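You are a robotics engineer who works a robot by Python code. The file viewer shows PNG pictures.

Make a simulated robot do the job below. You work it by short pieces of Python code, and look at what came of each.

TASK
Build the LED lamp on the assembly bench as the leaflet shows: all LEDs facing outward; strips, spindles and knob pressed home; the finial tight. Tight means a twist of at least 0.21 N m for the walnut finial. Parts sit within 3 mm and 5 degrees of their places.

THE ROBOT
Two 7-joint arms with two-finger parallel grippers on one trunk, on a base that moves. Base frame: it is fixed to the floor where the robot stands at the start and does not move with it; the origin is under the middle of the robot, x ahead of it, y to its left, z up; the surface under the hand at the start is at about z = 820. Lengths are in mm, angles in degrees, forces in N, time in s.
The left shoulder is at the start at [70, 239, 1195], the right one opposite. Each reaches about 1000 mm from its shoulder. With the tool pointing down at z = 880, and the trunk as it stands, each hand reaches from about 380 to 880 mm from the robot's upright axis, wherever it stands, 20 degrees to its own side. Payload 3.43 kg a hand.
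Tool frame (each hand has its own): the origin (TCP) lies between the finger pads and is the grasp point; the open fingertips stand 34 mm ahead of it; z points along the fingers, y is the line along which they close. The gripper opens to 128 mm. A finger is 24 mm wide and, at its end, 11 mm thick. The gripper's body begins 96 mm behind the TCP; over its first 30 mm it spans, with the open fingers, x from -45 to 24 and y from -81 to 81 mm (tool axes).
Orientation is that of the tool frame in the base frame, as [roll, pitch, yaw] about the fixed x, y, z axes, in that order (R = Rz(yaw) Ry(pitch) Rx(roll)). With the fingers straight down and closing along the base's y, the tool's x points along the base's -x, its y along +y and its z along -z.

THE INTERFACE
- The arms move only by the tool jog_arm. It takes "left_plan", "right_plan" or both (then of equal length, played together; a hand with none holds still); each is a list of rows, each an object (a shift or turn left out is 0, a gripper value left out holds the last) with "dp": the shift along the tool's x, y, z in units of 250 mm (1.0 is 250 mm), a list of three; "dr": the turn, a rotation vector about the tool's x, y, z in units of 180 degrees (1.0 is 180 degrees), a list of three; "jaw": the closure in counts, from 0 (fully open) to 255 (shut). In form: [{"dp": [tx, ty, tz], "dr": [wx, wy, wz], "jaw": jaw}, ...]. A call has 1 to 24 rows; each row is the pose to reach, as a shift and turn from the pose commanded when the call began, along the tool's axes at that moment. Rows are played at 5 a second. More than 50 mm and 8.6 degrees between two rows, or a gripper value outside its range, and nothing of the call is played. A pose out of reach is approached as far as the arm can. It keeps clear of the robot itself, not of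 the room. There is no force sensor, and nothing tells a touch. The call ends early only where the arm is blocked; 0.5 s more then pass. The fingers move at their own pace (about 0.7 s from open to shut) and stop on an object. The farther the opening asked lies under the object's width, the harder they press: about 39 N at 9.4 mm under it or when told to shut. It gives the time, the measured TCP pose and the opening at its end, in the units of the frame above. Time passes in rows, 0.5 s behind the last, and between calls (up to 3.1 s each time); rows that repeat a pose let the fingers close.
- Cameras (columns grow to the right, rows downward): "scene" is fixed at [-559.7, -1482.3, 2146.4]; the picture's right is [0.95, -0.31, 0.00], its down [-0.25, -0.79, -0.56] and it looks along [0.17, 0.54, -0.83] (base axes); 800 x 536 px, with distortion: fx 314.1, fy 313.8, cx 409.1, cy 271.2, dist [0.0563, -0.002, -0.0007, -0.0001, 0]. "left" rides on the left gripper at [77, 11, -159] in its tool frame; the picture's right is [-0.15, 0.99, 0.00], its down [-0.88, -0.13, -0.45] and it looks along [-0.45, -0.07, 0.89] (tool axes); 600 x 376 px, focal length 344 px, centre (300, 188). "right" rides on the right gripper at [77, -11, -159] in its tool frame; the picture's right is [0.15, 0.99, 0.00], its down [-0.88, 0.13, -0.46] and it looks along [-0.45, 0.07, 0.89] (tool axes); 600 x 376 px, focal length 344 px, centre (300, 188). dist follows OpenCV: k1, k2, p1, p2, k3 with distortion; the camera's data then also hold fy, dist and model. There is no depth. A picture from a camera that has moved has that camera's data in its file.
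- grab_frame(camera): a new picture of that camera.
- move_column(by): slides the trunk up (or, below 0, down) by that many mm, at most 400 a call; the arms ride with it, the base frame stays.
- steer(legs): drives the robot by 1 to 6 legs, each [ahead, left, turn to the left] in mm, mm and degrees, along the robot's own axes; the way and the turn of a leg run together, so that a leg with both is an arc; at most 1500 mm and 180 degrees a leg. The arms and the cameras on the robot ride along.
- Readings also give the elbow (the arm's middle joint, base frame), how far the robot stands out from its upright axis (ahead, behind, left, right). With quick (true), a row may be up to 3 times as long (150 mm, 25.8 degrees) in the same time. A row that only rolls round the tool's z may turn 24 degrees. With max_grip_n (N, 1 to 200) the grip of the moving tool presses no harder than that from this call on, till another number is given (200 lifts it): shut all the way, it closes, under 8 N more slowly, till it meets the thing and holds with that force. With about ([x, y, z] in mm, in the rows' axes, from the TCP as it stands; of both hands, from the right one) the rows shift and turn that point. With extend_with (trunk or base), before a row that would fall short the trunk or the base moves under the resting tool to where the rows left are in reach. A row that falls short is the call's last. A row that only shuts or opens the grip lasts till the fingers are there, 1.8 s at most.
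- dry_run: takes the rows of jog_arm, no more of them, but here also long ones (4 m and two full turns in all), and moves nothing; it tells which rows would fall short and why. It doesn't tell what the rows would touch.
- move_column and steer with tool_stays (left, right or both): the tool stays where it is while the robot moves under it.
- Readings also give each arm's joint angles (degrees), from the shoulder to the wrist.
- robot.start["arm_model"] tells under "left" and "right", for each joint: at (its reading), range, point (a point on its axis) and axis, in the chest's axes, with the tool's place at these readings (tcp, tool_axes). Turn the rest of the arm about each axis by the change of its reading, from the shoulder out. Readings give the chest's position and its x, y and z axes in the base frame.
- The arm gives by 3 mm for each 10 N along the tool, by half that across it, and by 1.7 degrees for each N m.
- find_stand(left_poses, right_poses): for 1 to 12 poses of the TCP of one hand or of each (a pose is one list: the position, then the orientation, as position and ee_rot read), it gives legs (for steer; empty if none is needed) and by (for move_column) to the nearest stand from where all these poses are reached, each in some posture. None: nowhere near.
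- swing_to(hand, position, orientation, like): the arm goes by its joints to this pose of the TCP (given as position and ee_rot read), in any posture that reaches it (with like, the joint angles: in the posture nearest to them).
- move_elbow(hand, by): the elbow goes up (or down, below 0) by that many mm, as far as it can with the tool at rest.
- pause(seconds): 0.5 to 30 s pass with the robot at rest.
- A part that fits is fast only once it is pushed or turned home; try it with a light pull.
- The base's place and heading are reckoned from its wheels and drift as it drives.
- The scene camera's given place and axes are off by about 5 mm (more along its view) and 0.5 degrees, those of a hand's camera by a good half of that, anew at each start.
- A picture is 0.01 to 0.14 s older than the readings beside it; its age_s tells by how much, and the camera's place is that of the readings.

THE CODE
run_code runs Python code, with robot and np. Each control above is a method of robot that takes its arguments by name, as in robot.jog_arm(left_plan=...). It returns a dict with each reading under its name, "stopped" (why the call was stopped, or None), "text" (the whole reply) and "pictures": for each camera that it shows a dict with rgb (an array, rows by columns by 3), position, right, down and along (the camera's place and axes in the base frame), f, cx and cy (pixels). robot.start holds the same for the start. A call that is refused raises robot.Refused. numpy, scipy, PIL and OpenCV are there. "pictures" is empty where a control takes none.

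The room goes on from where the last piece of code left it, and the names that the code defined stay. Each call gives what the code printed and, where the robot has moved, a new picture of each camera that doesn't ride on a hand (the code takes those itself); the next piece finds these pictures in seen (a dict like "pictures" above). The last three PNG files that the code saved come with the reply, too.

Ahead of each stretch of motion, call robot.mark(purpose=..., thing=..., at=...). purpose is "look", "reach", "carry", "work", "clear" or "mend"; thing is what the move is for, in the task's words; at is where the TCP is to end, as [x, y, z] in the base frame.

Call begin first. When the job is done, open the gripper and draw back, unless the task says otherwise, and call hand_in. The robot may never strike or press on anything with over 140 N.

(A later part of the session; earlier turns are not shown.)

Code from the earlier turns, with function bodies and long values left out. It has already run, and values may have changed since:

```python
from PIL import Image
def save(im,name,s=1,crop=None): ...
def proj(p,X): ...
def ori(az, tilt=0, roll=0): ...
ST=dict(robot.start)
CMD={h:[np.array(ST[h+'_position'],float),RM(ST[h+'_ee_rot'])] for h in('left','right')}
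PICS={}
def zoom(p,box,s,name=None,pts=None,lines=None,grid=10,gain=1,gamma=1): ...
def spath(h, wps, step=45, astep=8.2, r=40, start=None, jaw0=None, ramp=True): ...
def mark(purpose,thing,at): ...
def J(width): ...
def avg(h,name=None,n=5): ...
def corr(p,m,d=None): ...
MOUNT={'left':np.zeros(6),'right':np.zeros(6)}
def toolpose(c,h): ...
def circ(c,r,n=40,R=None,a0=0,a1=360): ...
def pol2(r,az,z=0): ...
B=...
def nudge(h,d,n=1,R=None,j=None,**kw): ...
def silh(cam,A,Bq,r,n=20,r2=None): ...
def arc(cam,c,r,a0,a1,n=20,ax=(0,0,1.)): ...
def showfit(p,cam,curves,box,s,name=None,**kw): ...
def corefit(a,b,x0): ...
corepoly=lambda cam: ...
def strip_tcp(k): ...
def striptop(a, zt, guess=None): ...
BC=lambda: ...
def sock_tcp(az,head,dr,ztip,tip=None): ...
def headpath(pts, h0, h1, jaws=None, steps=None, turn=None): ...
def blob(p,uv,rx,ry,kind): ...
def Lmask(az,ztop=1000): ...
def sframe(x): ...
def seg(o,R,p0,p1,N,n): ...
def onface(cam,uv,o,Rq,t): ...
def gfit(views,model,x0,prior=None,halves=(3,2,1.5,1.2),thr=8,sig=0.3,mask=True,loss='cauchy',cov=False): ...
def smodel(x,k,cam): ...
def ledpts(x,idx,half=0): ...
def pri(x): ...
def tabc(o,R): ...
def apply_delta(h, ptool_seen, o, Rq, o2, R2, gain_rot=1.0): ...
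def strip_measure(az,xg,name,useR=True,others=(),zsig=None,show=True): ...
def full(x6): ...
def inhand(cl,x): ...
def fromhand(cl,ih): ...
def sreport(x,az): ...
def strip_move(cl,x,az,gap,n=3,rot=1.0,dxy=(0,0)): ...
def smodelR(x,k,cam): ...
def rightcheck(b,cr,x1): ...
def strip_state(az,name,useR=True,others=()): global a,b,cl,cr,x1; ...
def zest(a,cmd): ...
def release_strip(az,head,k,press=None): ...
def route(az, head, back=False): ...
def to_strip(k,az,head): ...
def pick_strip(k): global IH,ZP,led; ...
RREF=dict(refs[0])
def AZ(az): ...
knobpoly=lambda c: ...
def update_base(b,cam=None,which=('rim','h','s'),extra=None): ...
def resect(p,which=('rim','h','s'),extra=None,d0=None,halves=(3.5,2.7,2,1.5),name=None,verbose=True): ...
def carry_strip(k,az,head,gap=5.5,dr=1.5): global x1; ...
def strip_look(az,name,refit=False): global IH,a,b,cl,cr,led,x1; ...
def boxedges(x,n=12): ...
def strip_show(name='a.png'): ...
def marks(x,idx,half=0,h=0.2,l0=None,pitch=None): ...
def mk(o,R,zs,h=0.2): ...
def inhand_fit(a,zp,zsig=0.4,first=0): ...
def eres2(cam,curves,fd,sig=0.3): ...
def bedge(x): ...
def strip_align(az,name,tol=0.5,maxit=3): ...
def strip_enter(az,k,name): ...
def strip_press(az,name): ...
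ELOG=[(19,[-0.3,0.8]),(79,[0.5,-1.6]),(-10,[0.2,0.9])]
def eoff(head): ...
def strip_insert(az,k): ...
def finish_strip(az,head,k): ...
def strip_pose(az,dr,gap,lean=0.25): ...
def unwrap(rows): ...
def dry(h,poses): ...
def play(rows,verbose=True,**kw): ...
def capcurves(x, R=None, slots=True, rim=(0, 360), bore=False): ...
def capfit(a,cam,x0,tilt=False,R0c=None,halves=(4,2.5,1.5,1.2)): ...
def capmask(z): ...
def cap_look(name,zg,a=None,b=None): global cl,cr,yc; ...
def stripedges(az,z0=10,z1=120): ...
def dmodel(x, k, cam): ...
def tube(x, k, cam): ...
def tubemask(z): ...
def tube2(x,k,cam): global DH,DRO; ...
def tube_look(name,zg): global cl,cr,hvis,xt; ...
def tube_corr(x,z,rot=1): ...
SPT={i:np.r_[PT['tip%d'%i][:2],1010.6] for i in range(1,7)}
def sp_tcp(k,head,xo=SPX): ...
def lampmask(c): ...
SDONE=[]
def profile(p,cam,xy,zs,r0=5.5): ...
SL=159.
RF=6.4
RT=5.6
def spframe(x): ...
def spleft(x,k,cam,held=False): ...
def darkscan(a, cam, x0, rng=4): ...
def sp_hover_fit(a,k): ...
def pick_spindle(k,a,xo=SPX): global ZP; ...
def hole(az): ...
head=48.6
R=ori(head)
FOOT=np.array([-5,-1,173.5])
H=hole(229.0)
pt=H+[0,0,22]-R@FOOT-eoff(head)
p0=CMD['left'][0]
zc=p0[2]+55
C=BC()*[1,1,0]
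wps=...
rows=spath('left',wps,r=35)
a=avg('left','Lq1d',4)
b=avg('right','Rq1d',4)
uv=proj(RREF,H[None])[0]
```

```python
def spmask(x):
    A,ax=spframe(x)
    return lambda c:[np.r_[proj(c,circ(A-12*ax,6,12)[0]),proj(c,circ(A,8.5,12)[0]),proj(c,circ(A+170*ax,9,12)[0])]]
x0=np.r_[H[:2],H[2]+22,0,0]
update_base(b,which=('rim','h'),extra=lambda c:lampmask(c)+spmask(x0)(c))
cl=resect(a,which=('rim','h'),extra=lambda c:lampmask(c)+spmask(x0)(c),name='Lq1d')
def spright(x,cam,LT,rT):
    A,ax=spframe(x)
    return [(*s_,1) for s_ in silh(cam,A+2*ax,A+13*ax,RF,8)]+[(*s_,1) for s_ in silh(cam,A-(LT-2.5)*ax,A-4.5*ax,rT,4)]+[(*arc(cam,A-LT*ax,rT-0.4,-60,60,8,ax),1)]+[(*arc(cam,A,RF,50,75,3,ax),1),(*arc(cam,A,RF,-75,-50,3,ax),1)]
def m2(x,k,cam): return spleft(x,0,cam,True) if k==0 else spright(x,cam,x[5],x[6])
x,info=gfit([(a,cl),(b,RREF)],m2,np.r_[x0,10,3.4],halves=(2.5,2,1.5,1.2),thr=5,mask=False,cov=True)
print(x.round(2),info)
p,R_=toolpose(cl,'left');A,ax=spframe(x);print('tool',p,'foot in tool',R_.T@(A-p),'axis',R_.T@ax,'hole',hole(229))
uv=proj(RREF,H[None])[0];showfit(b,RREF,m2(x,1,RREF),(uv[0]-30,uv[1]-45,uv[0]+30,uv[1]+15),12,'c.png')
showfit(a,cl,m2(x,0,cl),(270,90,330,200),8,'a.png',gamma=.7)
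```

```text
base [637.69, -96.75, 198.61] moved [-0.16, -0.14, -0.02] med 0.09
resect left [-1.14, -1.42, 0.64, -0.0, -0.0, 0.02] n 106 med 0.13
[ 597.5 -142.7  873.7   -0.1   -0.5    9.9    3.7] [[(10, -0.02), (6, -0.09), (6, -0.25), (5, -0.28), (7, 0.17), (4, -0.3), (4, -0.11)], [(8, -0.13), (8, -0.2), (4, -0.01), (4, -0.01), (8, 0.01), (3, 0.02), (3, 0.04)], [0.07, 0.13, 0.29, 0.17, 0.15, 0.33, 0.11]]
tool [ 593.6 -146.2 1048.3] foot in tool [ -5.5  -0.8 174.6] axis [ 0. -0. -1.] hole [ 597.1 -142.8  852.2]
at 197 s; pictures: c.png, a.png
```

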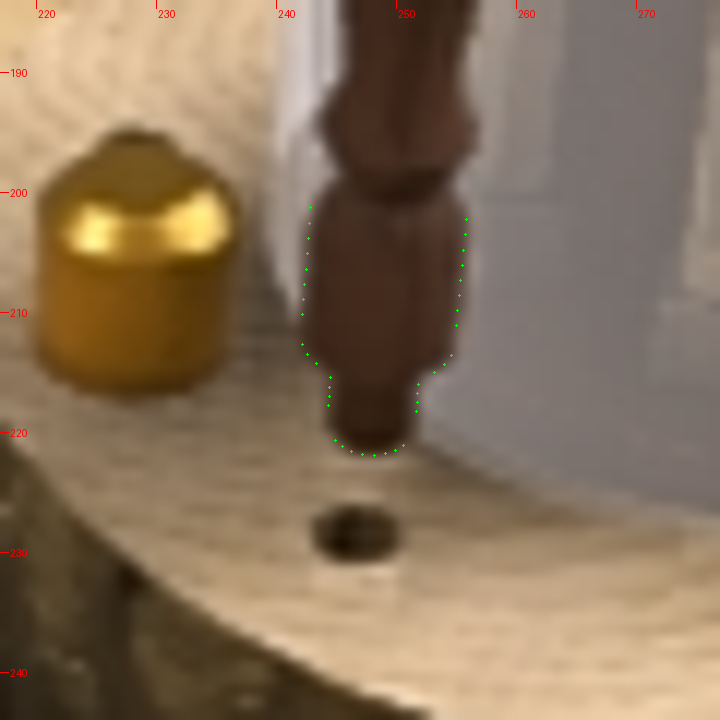

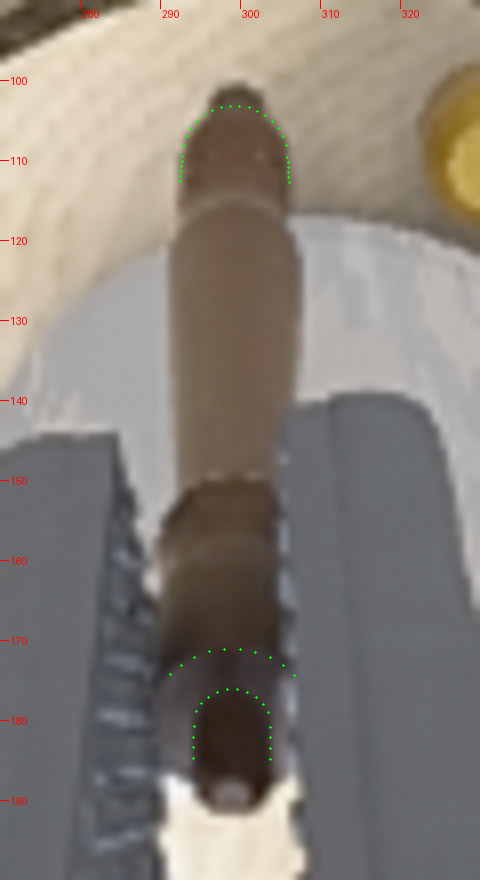

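```python
LT,RTN=10.0,3.65
def spR(x,cam):
    return spright(x,cam,LT,RTN)
def sp_fit(name,x0,az,right=True,show=True,ten=True):
    a=avg('left','L'+name,4);b=avg('right','R'+name,4)
    ex=lambda c:lampmask(c)+spmask(x0)(c)
    update_base(b,which=('rim','h'),extra=ex)
    cl=resect(a,which=('rim','h'),extra=ex,name='L'+name)
    mm=lambda x,k,cam: spleft(x,0,cam,True) if k==0 else (spR(x,cam) if ten else spR(x,cam)[:2]+spR(x,cam)[5:])
    x,info=gfit([(a,cl),(b,RREF)][:2 if right else 1],mm,x0,halves=(2.5,2,1.5,1.2),thr=5,mask=False,cov=True)
    p,R_=toolpose(cl,'left');A,ax=spframe(x);H=hole(az)
    print(x.round(2).tolist(),info);print('tool',p,'foot in tool',R_.T@(A-p),'tip-hole',(A-LT*ax-H).round(2).tolist(),'zest',zest(a,CMD['left'][0]).round(1))
    if show:
        uv=proj(RREF,H[None])[0];I1=showfit(b,RREF,mm(x,1,RREF),(uv[0]-25,uv[1]-40,uv[0]+25,uv[1]+12),12)
        I2=showfit(a,cl,mm(x,0,cl),(270,90,330,194),6,gamma=.7)
        I=Image.new('RGB',(I1.width+I2.width,max(I1.height,I2.height)));I.paste(I1,(0,0));I.paste(I2,(I1.width,0));I.save('c.png')
    return x,a,b,cl
H=hole(229);A,ax=spframe(x);d=H+[0,0,2]-(A-LT*ax);print(d)
nudge('left',d,2)
x,a,b,cl=sp_fit('q1e',np.r_[x[:3]+d,x[3:5]],229)
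```

```text
[-0.4 -0.2 -9.5]
left t 198.3 pos [ 591.6 -145.5 1036.6] err [-1.5 -0.5  0.2] rot err [0.06, 0.22, -0.1] grip 10.6 q [111.3, -5.6, -109.6, 75.4, 116.7, -75.7, 122.5]
base [637.76, -96.2, 198.69] moved [0.07, 0.56, 0.08] med 0.12
resect left [0.02, 0.09, 0.21, -0.01, -0.01, 0.19] n 104 med 0.12
[596.67, -141.27, 863.72, -0.12, -0.58] [[(16, -0.04), (6, -0.19), (6, -0.21), (4, -0.29), (9, 0.08), (4, -0.23), (4, -0.13)], [(8, 0.03), (8, -0.21), (4, -0.0), (4, 0.26), (1, -0.86), (3, -0.06), (3, 0.21)], [0.07, 0.14, 0.34, 0.17, 0.15]]
tool [ 592.8 -144.8 1038.1] foot in tool [ -5.3  -0.8 174.4] tip-hole [-0.53, 1.11, 1.54] zest 1036.9
at 198 s; pictures: scene, c.png
```

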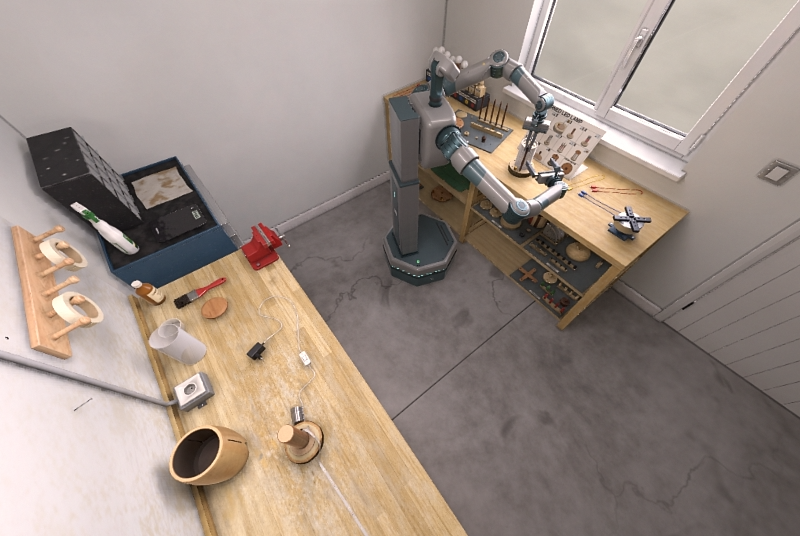

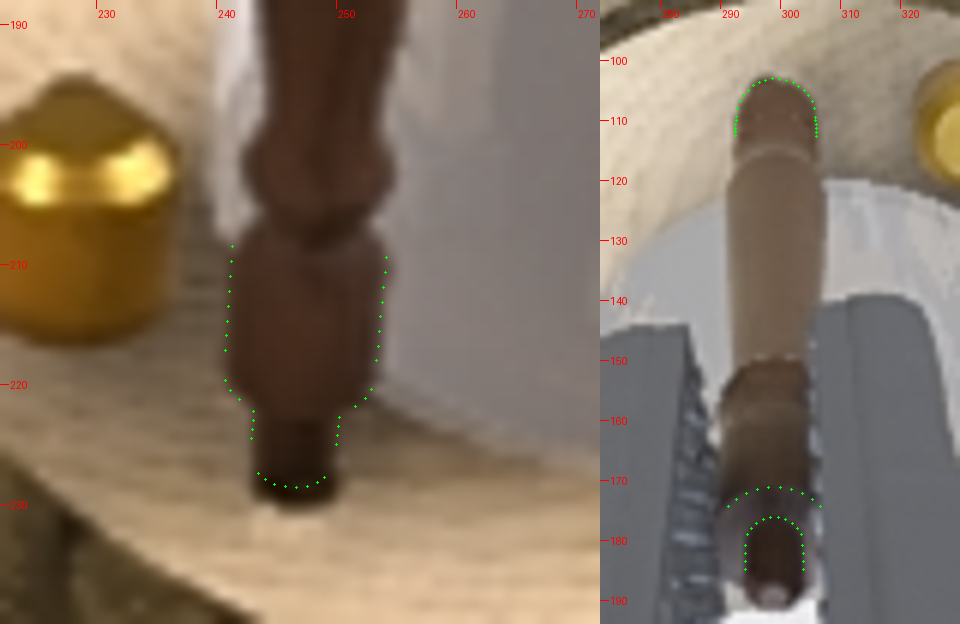

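```python
p0,R=CMD['left'];d=np.array([0.5,-1.0,0])
play({'left':[(p0+d+[0,0,-.2],R,255),(p0+d+[0,0,-1.5],R,255),(p0+d+[0,0,-3.5],R,255),(p0+d+[0,0,-5.5],R,255)]})
x,a,b,cl=sp_fit('q1f',np.r_[x[:3]+d+[0,0,-5.5],x[3:5]],229,ten=False);print(CMD['left'][0])
```

```text
left t 199.5 pos [ 594.3 -146.5 1031.4] err [ 0.7 -0.5  0.5] rot err [0.12, 0.29, -0.1] grip 10.6 q [110.8, -5.9, -109.8, 75.0, 116.5, -75.6, 122.4]
base [637.86, -96.32, 198.69] moved [0.09, -0.12, 0.01] med 0.1
resect left [1.16, -1.27, 1.19, -0.01, -0.03, 0.07] n 102 med 0.11
[597.42, -142.68, 859.33, 0.51, -0.71] [[(16, -0.0), (6, -0.13), (6, -0.27), (4, -0.31), (8, 0.08), (4, -0.27), (4, -0.1)], [(8, -0.22), (8, -0.17), (3, -0.11), (3, -0.01)], [0.09, 0.12, 0.35, 0.17, 0.14]]
tool [ 594.1 -146.4 1033.8] foot in tool [ -5.3  -0.7 174.4] tip-hole [0.08, -0.18, -2.85] zest 1031.6
[ 593.6 -146.  1030.9]
at 199 s; pictures: scene, c.png
```

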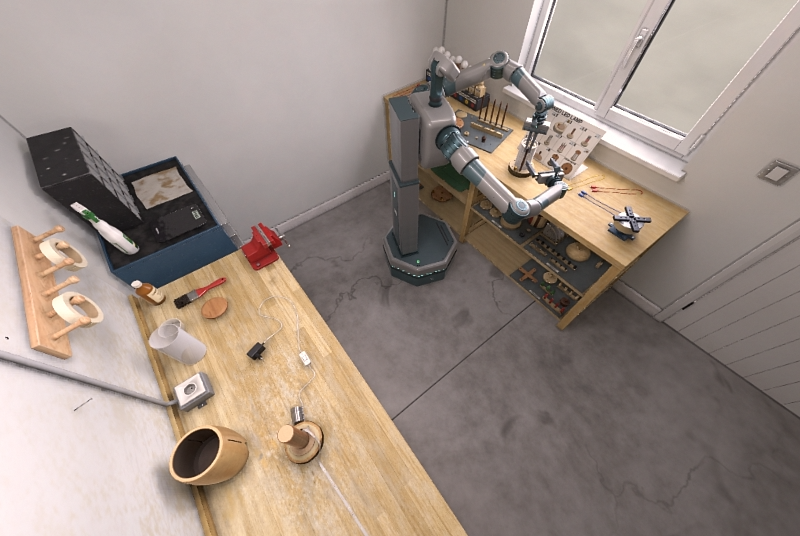

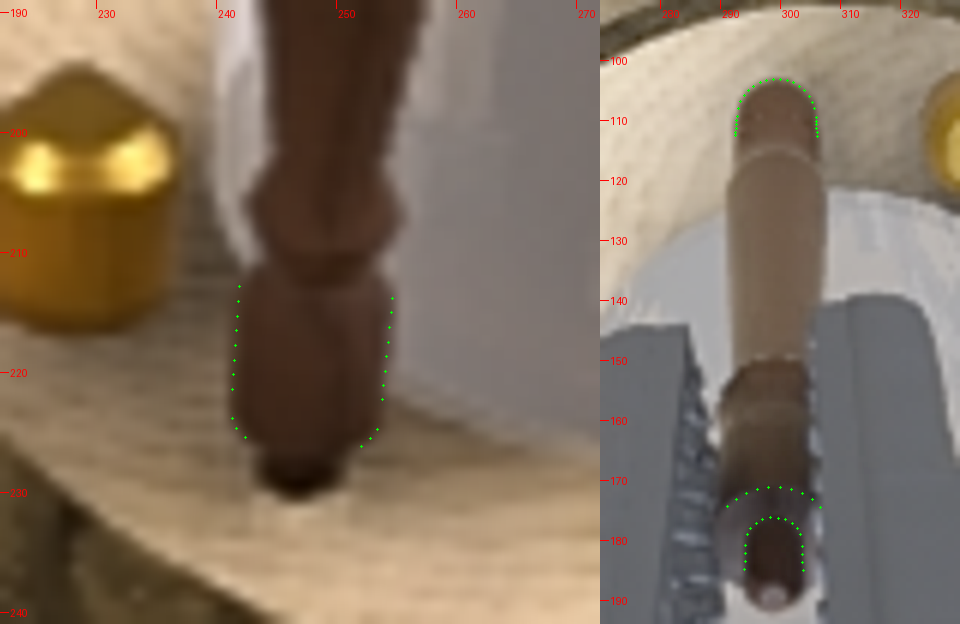

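```python
p0,R=CMD['left'];mark('work','spindle 1',p0-[0,0,7.1])
play({'left':[(p0-[0,0,z],R,255) for z in (3,6.5,10,13,15)]})
x,a,b,cl=sp_fit('q1g',np.r_[x[:2],852.4,x[3:5]],229,ten=False);print(CMD['left'][0])
```

```text
left t 200.7 pos [ 592.1 -146.3 1024.9] err [-1.5 -0.3  9. ] rot err [0.07, 0.07, -0.1] grip 10.6 q [110.1, -6.0, -110.0, 75.0, 115.7, -75.1, 122.7]
base [638.65, -97.3, 198.53] moved [0.79, -0.99, -0.16] med 0.12
resect left [1.62, -0.76, -0.63, -0.01, -0.0, 0.01] n 101 med 0.15
[597.89, -143.4, 852.21, -0.06, -0.69] [[(16, -0.13), (6, -0.45), (6, -0.05), (4, -0.43), (8, 0.07), (4, -0.25), (4, -0.07)], [(8, -0.0), (8, -0.19), (3, -0.02), (3, 0.17)], [0.08, 0.12, 0.36, 0.18, 0.14]]
tool [ 593.8 -147.2 1026.9] foot in tool [ -5.7  -0.5 174.7] tip-hole [-0.08, -0.03, -9.97] zest 1022.8
[ 593.6 -146.  1015.9]
at 201 s; pictures: scene, c.png
```

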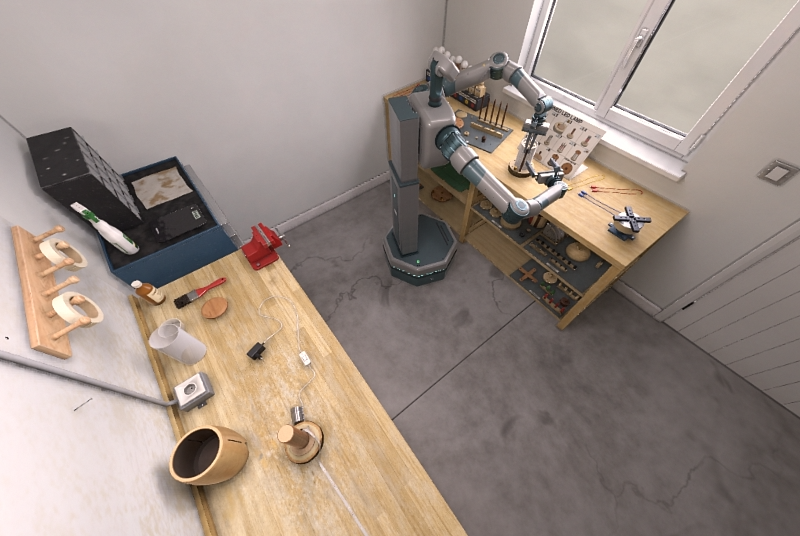

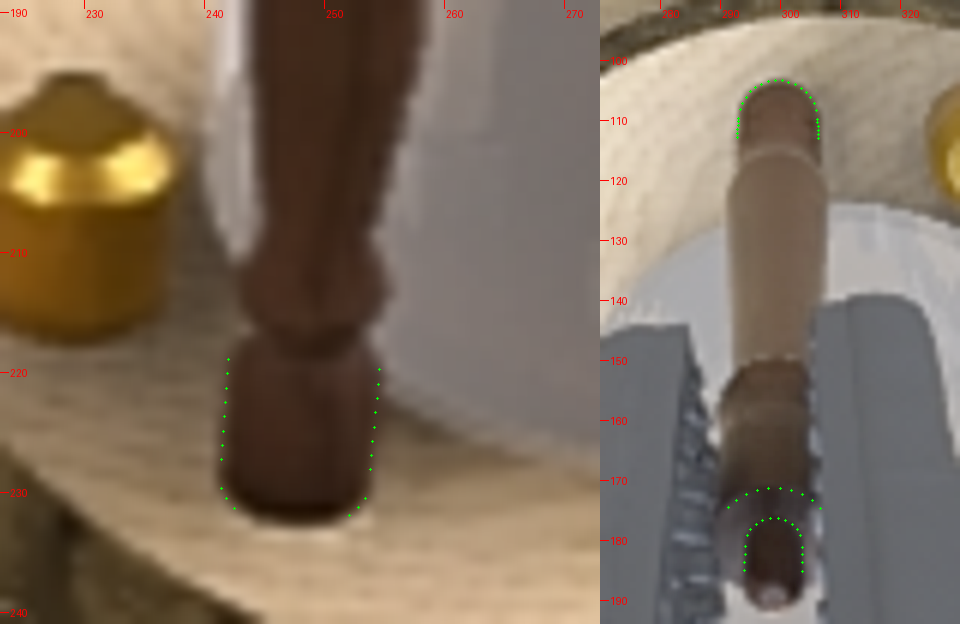

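```python
p0,R=CMD['left'];d=np.array([0.3,-0.4,0])
play({'left':[(p0+d*t+[0,0,z],R,255) for t,z in ((.3,4),(.7,8),(1,10),(1,11))]})
bprev=b
x,a,b,cl=sp_fit('q1h',np.r_[x[:2],852.8,x[3:5]],229,ten=False);print(CMD['left'][0])
I1=zoom(bprev,(200,190,360,285),6);I2=zoom(b,(200,190,360,285),6);I=Image.new('RGB',(960,1140));I.paste(I1,(0,0));I.paste(I2,(0,570));I.save('a.png')
```

```text
left t 201.8 pos [ 594.  -146.6 1025.1] err [ 0.1 -0.2 -1.8] rot err [-0.08, 0.21, 0.1] grip 10.6 q [110.1, -5.8, -109.7, 75.1, 115.8, -75.4, 122.9]
base [638.07, -96.33, 199.22] moved [-0.59, 0.97, 0.69] med 0.12
resect left [-0.85, -0.48, 0.48, 0.01, 0.01, 0.28] n 102 med 0.13
[597.69, -143.05, 852.8, -0.15, -0.6] [[(16, 0.0), (6, -0.09), (6, -0.32), (4, -0.19), (9, 0.04), (4, -0.29), (4, -0.08)], [(8, -0.24), (8, -0.16), (3, -0.05), (3, -0.1)], [0.09, 0.13, 0.34, 0.15, 0.13]]
tool [ 593.8 -146.5 1027.1] foot in tool [ -5.5  -0.7 174.3] tip-hole [-0.25, -0.16, -9.37] zest 1026.2
[ 593.9 -146.4 1026.9]
at 202 s; pictures: scene, c.png, a.png
```

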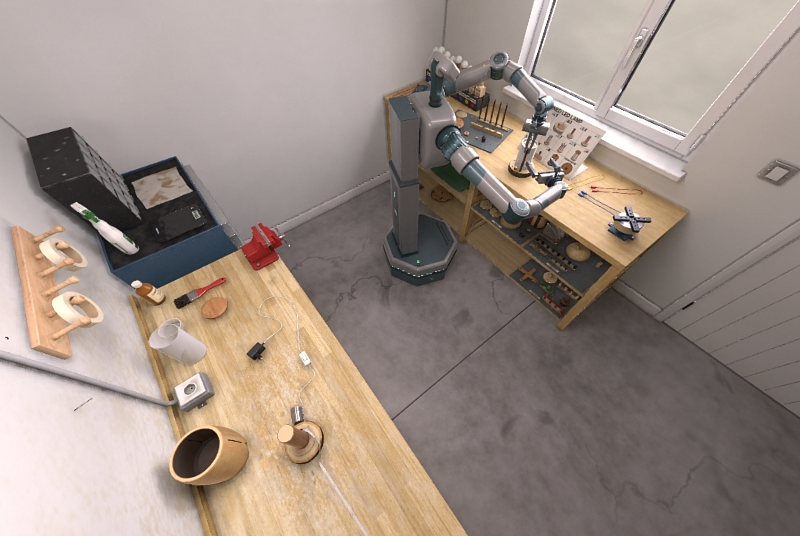

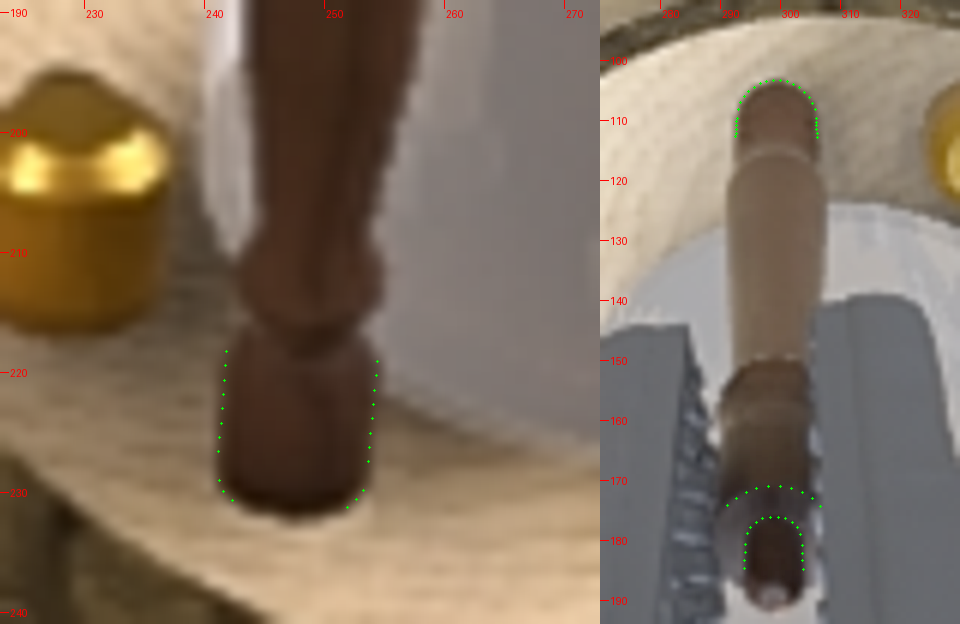

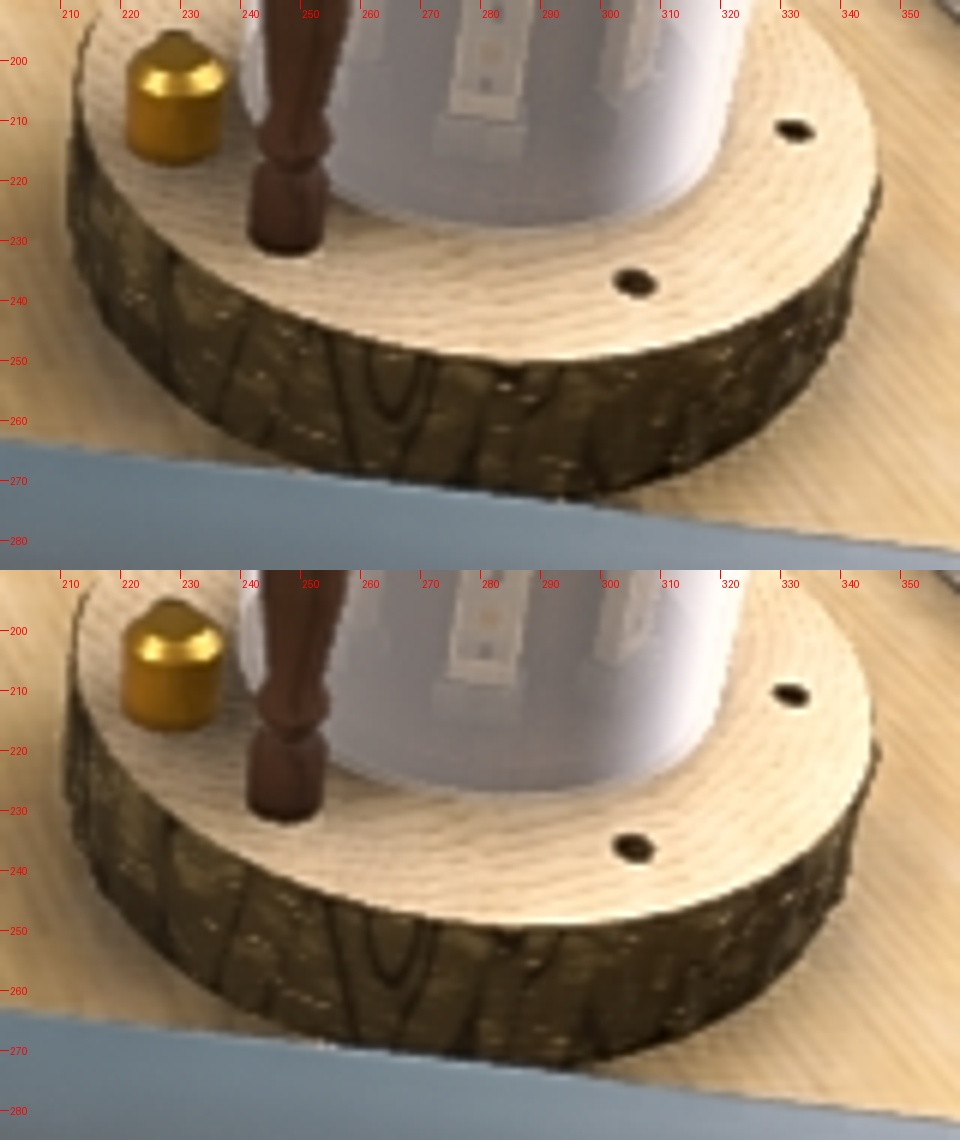

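```python
SDONE.append(229)
ELOG.append((48.6,[0.0,-0.3]))
def leave_to(k,head0,head1,xo,dz,via=(),turn=None):
    p0,R=CMD['left'];p1=p0+[0,0,dz]
    mark('clear','spindle %d'%(k-1),p1+[0,0,45])
    rows=[(p0+[0,0,dz*.6],R,255)] if abs(dz)>4 else []
    rows+=[(p1,R,255),(p1,R,J(21))]
    play({'left':rows},verbose=False)
    tcp=sp_tcp(k,head1,xo);mark('reach','spindle %d'%k,tcp)
    up=np.r_[p1[:2],1068.];hv=tcp+[0,0,42]
    pts=[np.array(v,float) for v in via]+[tcp+[0,0,72]]
    dirn=(pts[0]-up)*[1,1,0];dirn/=np.linalg.norm(dirn)
    pts=[np.r_[up[:2]+dirn[:2]*12,1100.]]+pts
    keep=CMD['left'];CMD['left']=[up,R]
    w=headpath(pts,head0,head1,turn=turn);CMD['left']=keep
    rows=spath('left',[(up,R,J(21),22)]+w+[(hv,ori(head1),J(21),20)],r=25)
    play({'left':rows})
    return avg('left','Lq%db'%k,4)
print(dry('left',[(CMD['left'][0]+[0,0,70],ori(48.6)),(sp_tcp(2,92,6.5)+[0,0,70],ori(92)),(sp_tcp(2,92,6.5),ori(92)),(sp_tcp(2,92,6.5)+[0,0,55],ori(92)),((550,-100,1068),ori(92)),((660,-163,1060),ori(92)),((660,-163,1015),ori(92))]))
```

```text
every row is in reach
at 202 s; pictures: scene
```

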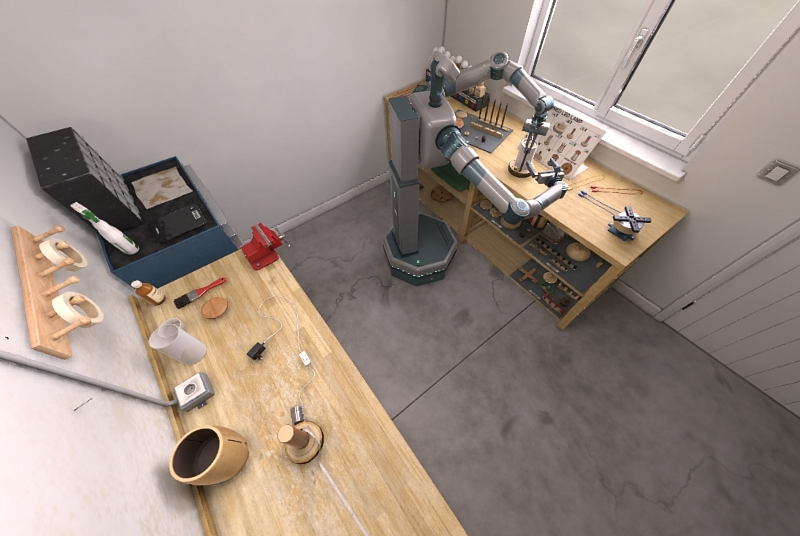

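```python
a=leave_to(2,48.6,92,6.5,-2.8)
b=avg('right','Rq2b',4);update_base(b,which=('rim','h'))
t,x,c=sp_hover_fit(a,2)
showfit(a,c,spleft(x,0,c),(220,70,400,220),6,'a.png',gamma=.7);save(b,'b.png',2)
```

```text
left t 206.9 pos [ 713.4  329.3 1055.4] err [0.1 1.  0.1] rot err [0.19, 0.31, 0.1] grip 20.9 q [115.1, 36.3, -121.9, 74.1, 113.8, -80.7, 122.3]
base [638.32, -97.56, 199.31] moved [0.25, -1.22, 0.09] med 0.12
rack fit [714.77, 334.72, 841.6, -0.0, -0.01] grip point in tool [-5.5, -1.45, 67.47] [[(16, -0.0), (6, -0.42), (6, -0.34), (5, -0.16), (5, 0.03), (0, None), (8, -0.3), (8, -0.17)]]
at 207 s; pictures: scene, a.png, b.png
```

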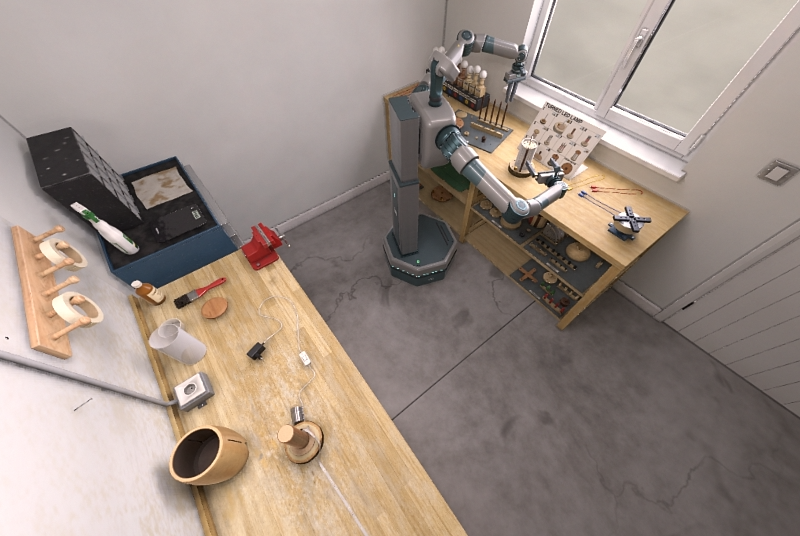

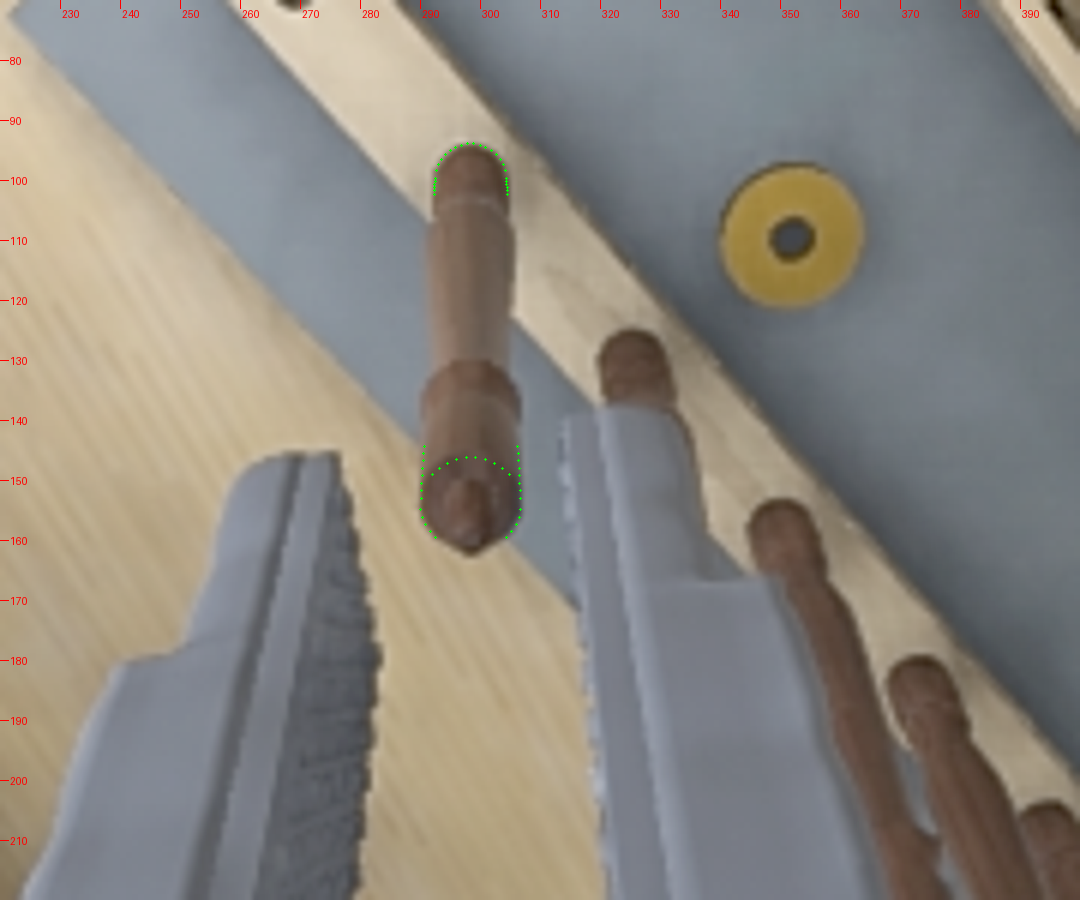

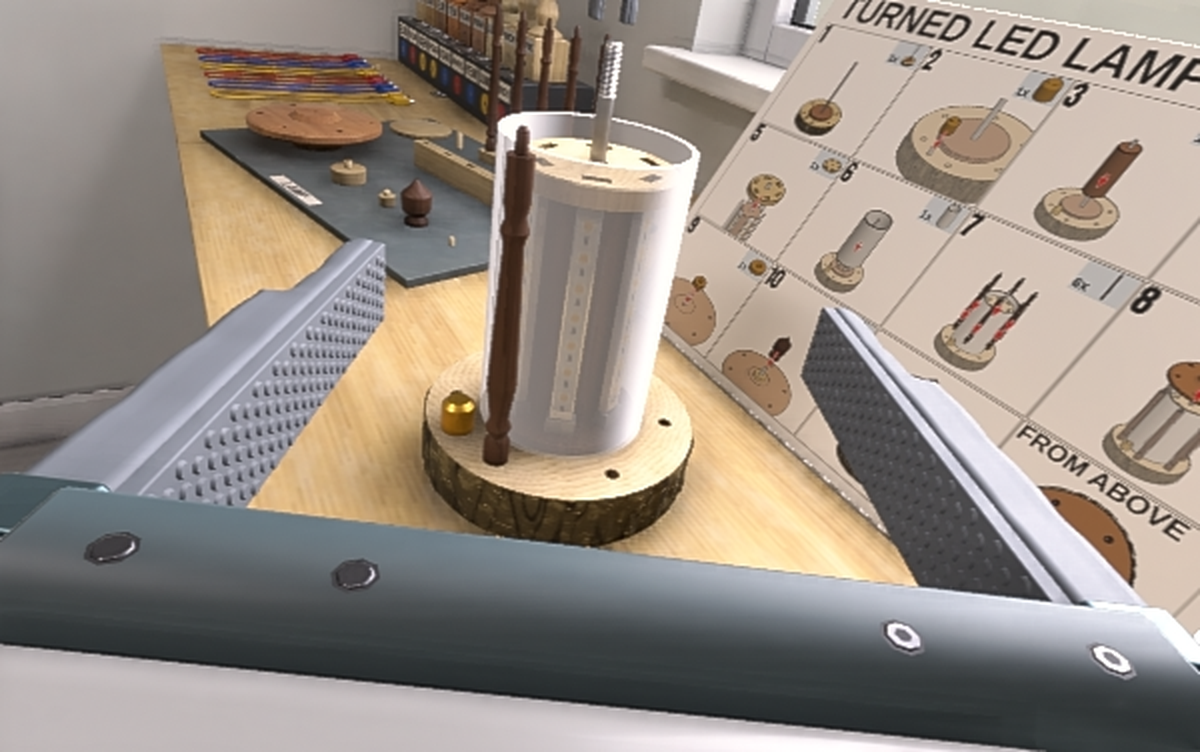

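```python
def held_fit(bp,x):
    c=corr(bp,MOUNT['left'])
    xx,info=gfit([(bp,c)],lambda x,k,cam:spleft(x,k,cam,True),x,prior=lambda x:[(x[2]-841.6)*20],halves=(3,2,1.5,1.2),thr=5,mask=False)
    p,R=toolpose(c,'left');A,ax=spframe(xx);f=R.T@(A-p);print('held',xx.round(2).tolist(),'foot in tool',f.round(2).tolist(),'axis',(R.T@ax).round(4).tolist(),info)
    f[2]=zest(bp,CMD['left'][0])+1.4-841.6
    return f,R.T@ax
def carry_sp(k,az,head,foot,ring,gap=5.0,first=(-6,-12),go_=True):
    R=ori(head);H=hole(az);pt=H+[0,0,LT+gap]-R@foot-eoff(head)*[1,1,0]-[0,0,2.0]
    p0=CMD['left'][0];zc=p0[2]+55;C=BC()*[1,1,0];off=(R@foot)*[1,1,0]
    wps=[(p0+[0,0,22],R,255,14),(p0+[first[0],first[1],55],R,255,25)]+[(C+pol2(r_,a_,zc+dz)-off,R,255,s_) for r_,a_,dz,s_ in ring]+[(pt,R,255,14)]
    rows=spath('left',wps,r=35)
    print([(int(np.hypot(*(p+R@foot-C)[:2])),int(np.degrees(np.arctan2(*(p+R@foot-C)[[1,0]]))%360),int((p+R@foot)[2]-LT)) for p,_,_ in rows])
    if go_:
        mark('carry','spindle %d'%k,pt-[0,0,LT+gap]);play({'left':rows})
    return np.r_[H[:2],H[2]+LT+gap,0,0]
x,c,bp,pt=pick_spindle(2,a,6.5)
foot,axt=held_fit(bp,x);print(foot)
assert 9.5<bp['grip']<12
carry_sp(2,289,92,foot,[(118,135,0,45),(106,190,0,40),(106,238,0,35),(88,283,-3,22)],go_=False)
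save(bp,'a.png',2)
```

```text
rack fit [714.77, 334.72, 841.6, -0.0, -0.01] grip point in tool [-5.5, -1.45, 67.47] [[(16, -0.0), (6, -0.42), (6, -0.34), (5, -0.16), (5, 0.03), (0, None), (8, -0.3), (8, -0.17)]]
left t 208.3 pos [ 713.5  326.7 1013.2] err [-0.3 -0.7 -0.1] rot err [0.29, 0.31, 0.1] grip 10.6 q [111.9, 36.5, -123.1, 75.5, 112.3, -76.6, 123.3]
held [713.33, 335.91, 841.6, 0.26, -0.54] foot in tool [-7.22, -1.38, 173.66] axis [-0.0015, 0.0034, -1.0] [[(16, 0.01), (6, -0.24), (6, -0.33), (1, -0.76), (5, 0.03), (1, -1.1), (2, -0.05)]]
[ -7.2  -1.4 173.7]
[(438, 79, 837), (438, 79, 851), (429, 80, 873), (398, 81, 884), (355, 83, 884), (313, 86, 884), (272, 89, 884), (232, 93, 884), (194, 100, 884), (159, 109, 884), (131, 122, 884), (110, 140, 884), (99, 161, 884), (99, 184, 884), (97, 205, 884), (98, 225, 884), (96, 242, 884), (90, 255, 883), (86, 269, 882), (82, 281, 877), (73, 285, 868), (63, 288, 859), (59, 289, 855)]
at 208 s; pictures: scene, a.png
```

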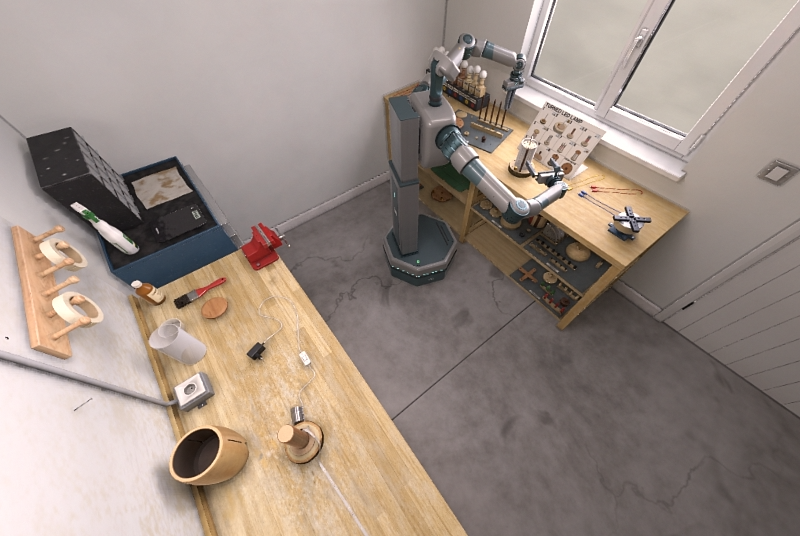

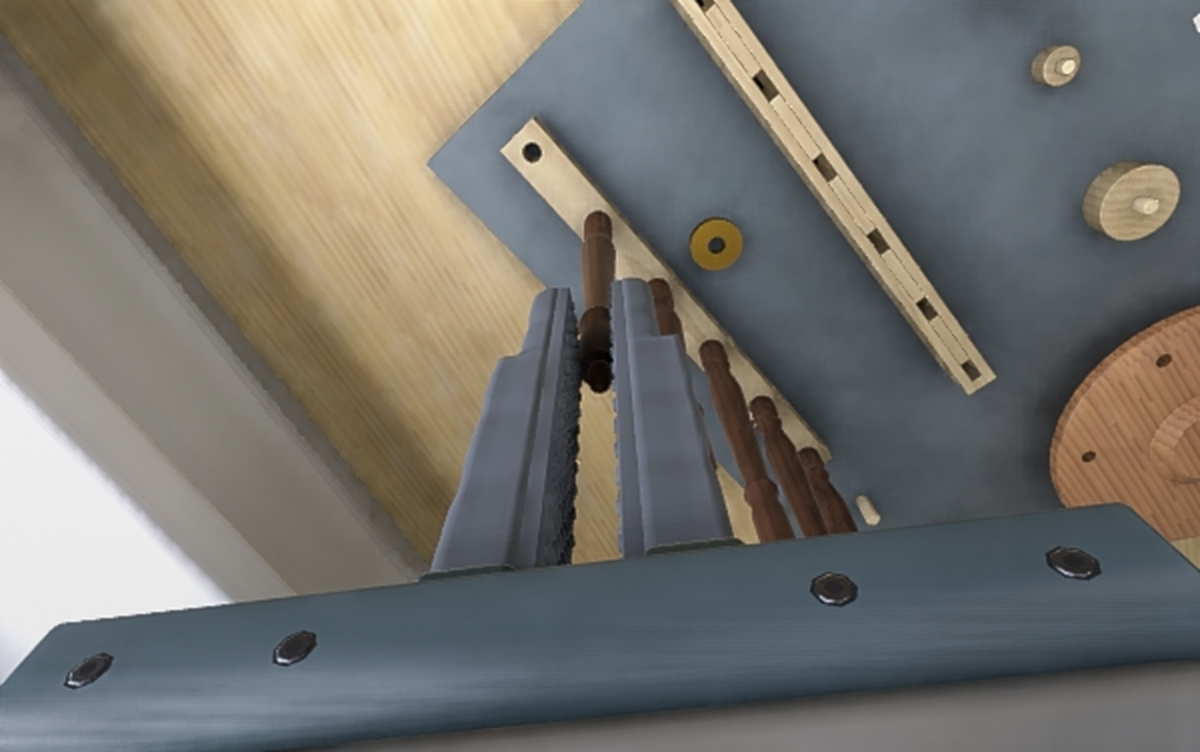

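```python
x0=carry_sp(2,289,92,foot,[(118,135,0,45),(106,190,0,40),(106,238,0,35),(88,283,-3,22)],gap=4.5)
def sp_scan(name,x0):
    a=avg('left',None,2);c=resect(a,which=('rim','h'),extra=lambda c:lampmask(c)+spmask(x0)(c),verbose=False)
    p,R=toolpose(c,'left');A=p+R@foot;ax=R@axt;return np.r_[A,ax[:2]*SL]
x0=sp_scan('',x0);print(x0)
x,a,b,cl=sp_fit('q2d',x0,289);save(a,'a.png',2);save(b,'b.png',2)
```

```text
[(438, 79, 837), (438, 79, 851), (429, 80, 873), (398, 81, 884), (355, 83, 884), (313, 86, 884), (272, 89, 884), (232, 93, 884), (194, 100, 884), (159, 109, 884), (131, 122, 884), (110, 140, 884), (99, 161, 884), (99, 184, 884), (97, 205, 884), (98, 225, 884), (96, 242, 884), (90, 255, 883), (86, 269, 882), (82, 281, 877), (73, 285, 868), (63, 288, 858), (59, 289, 854)]
left t 213.8 pos [ 658.2 -162.5 1038.8] err [ 1.2 -1.5  0.4] rot err [0.09, 0.3, 0.0] grip 10.6 q [109.3, -12.7, -114.1, 54.7, 122.1, -79.4, 152.3]
[ 659.3 -156.6  867.2   -0.2   -0.3]
base [638.29, -97.02, 199.46] moved [-0.02, 0.54, 0.16] med 0.13
resect left [1.2, -1.77, 0.19, -0.01, -0.01, -0.03] n 53 med 0.08
[658.89, -156.12, 867.8, -0.04, -0.58] [[(16, 0.01), (6, -0.27), (6, -0.32), (2, -0.76), (5, 0.07), (4, -0.22), (3, -0.32)], [(8, -0.1), (8, -0.15), (4, -0.02), (4, -0.07), (8, -0.01), (3, 0.0), (3, 0.01)], [0.07, 0.17, 0.26, 0.13, 0.17]]
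tool [ 658.5 -163.9 1040.9] foot in tool [ -7.2  -1.  173.1] tip-hole [0.14, -1.14, 5.63] zest 1039.3
at 214 s; pictures: scene, c.png, a.png, b.png
```

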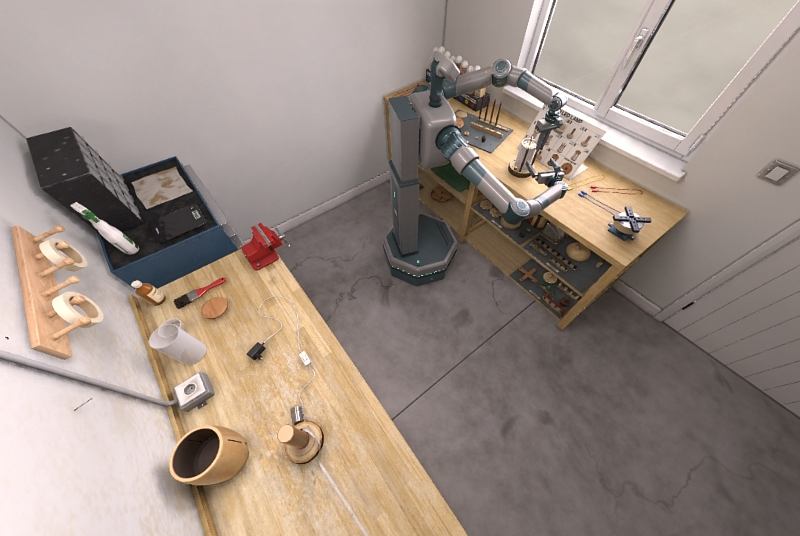

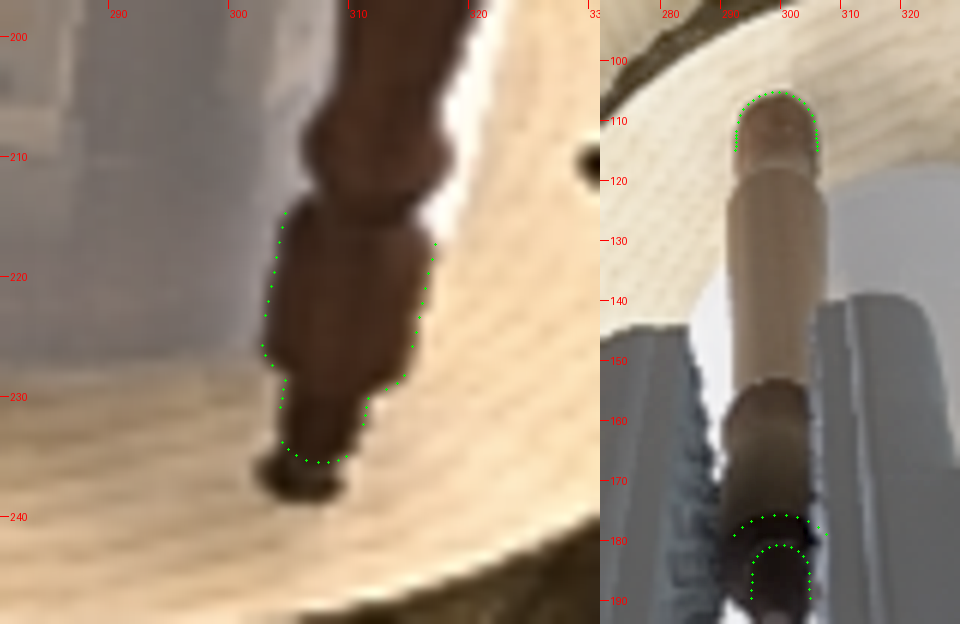

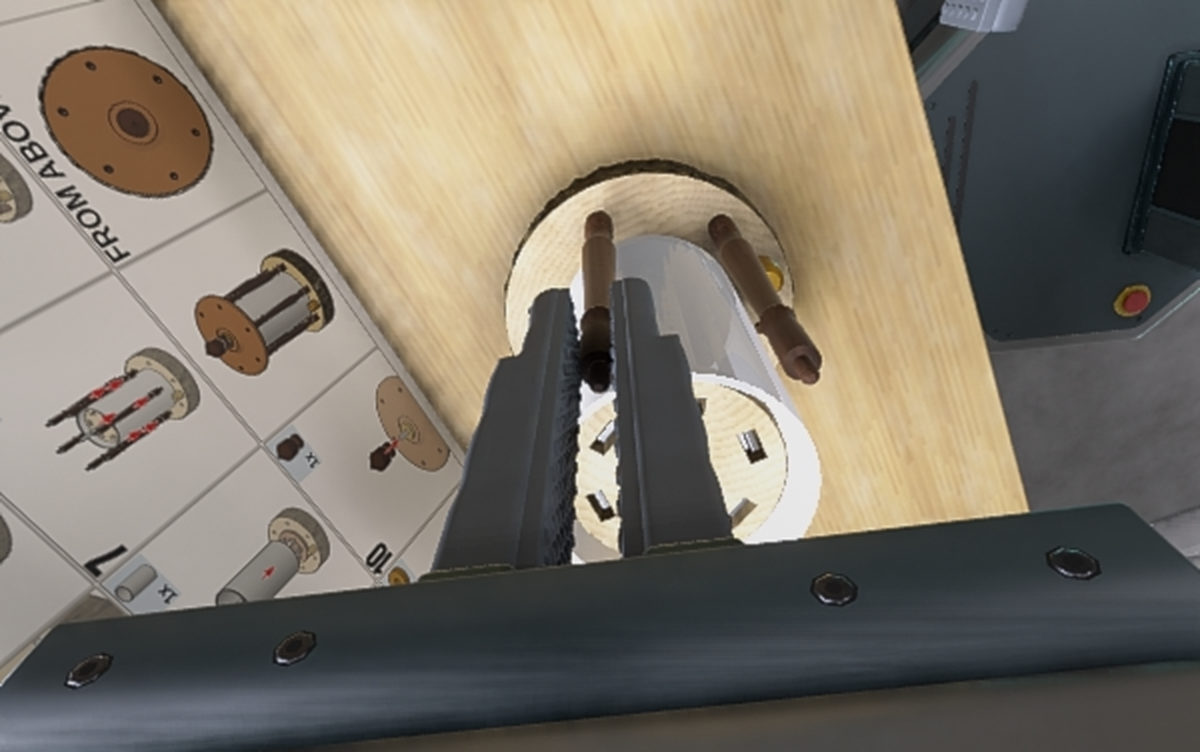

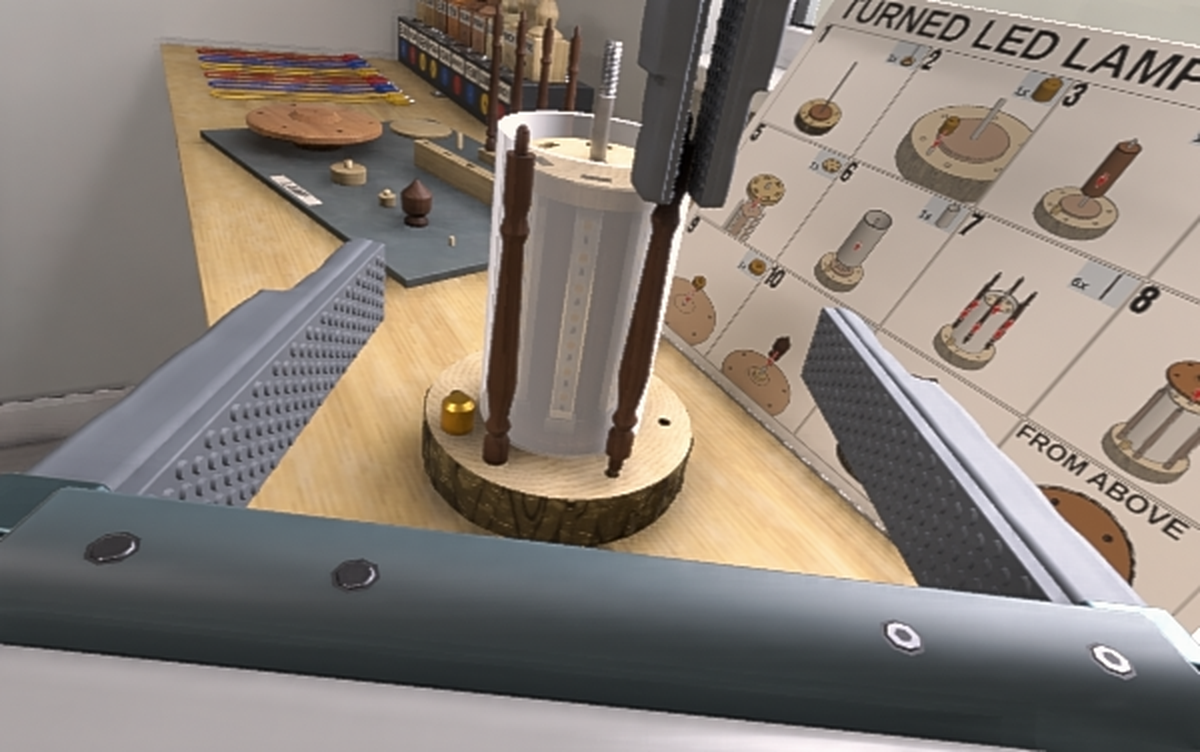

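```python
def sp_step(name,x,az,gap,right=True,ten=True):
    H=hole(az);A,ax=spframe(x);d=H+[0,0,gap]-(A-LT*ax);p0,R=CMD['left'];print('move',d.round(2).tolist())
    if gap>0: nudge('left',d,1 if abs(d[2])<5 else 2)
    else:
        dl=d*[1,1,0];play({'left':[(p0+dl+[0,0,d[2]*t],R,255) for t in((.04,.3,.65,1) if np.hypot(*d[:2])>.45 else (.3,.65,1))]})
    return sp_fit(name,np.r_[x[:3]+d,x[3:5]],az,right=right,ten=ten and gap>0)
x,a,b,cl=sp_step('q2e',x,289,1.8)
```

```text
move [-0.14, 1.14, -3.83]
left t 214.6 pos [ 657.7 -160.2 1035.4] err [ 0.8 -0.4  0.8] rot err [0.09, 0.3, 0.0] grip 10.6 q [109.0, -12.5, -114.2, 55.1, 121.9, -79.1, 152.5]
base [638.25, -97.15, 199.52] moved [-0.05, -0.13, 0.05] med 0.14
resect left [1.85, -1.52, 0.8, -0.01, -0.01, -0.04] n 53 med 0.13
[658.76, -155.04, 864.02, -0.23, 0.0] [[(16, 0.07), (6, -0.2), (6, -0.27), (2, -0.44), (6, -0.09), (4, -0.11), (2, -0.72)], [(8, -0.13), (8, -0.13), (4, 0.1), (4, -0.08), (3, -1.1), (3, -0.02), (3, 0.05)], [0.07, 0.19, 0.36, 0.13, 0.19]]
tool [ 658.3 -162.3 1037.5] foot in tool [ -7.   -1.  173.5] tip-hole [0.0, 0.01, 1.85] zest 1035.5
at 215 s; pictures: scene, c.png
```

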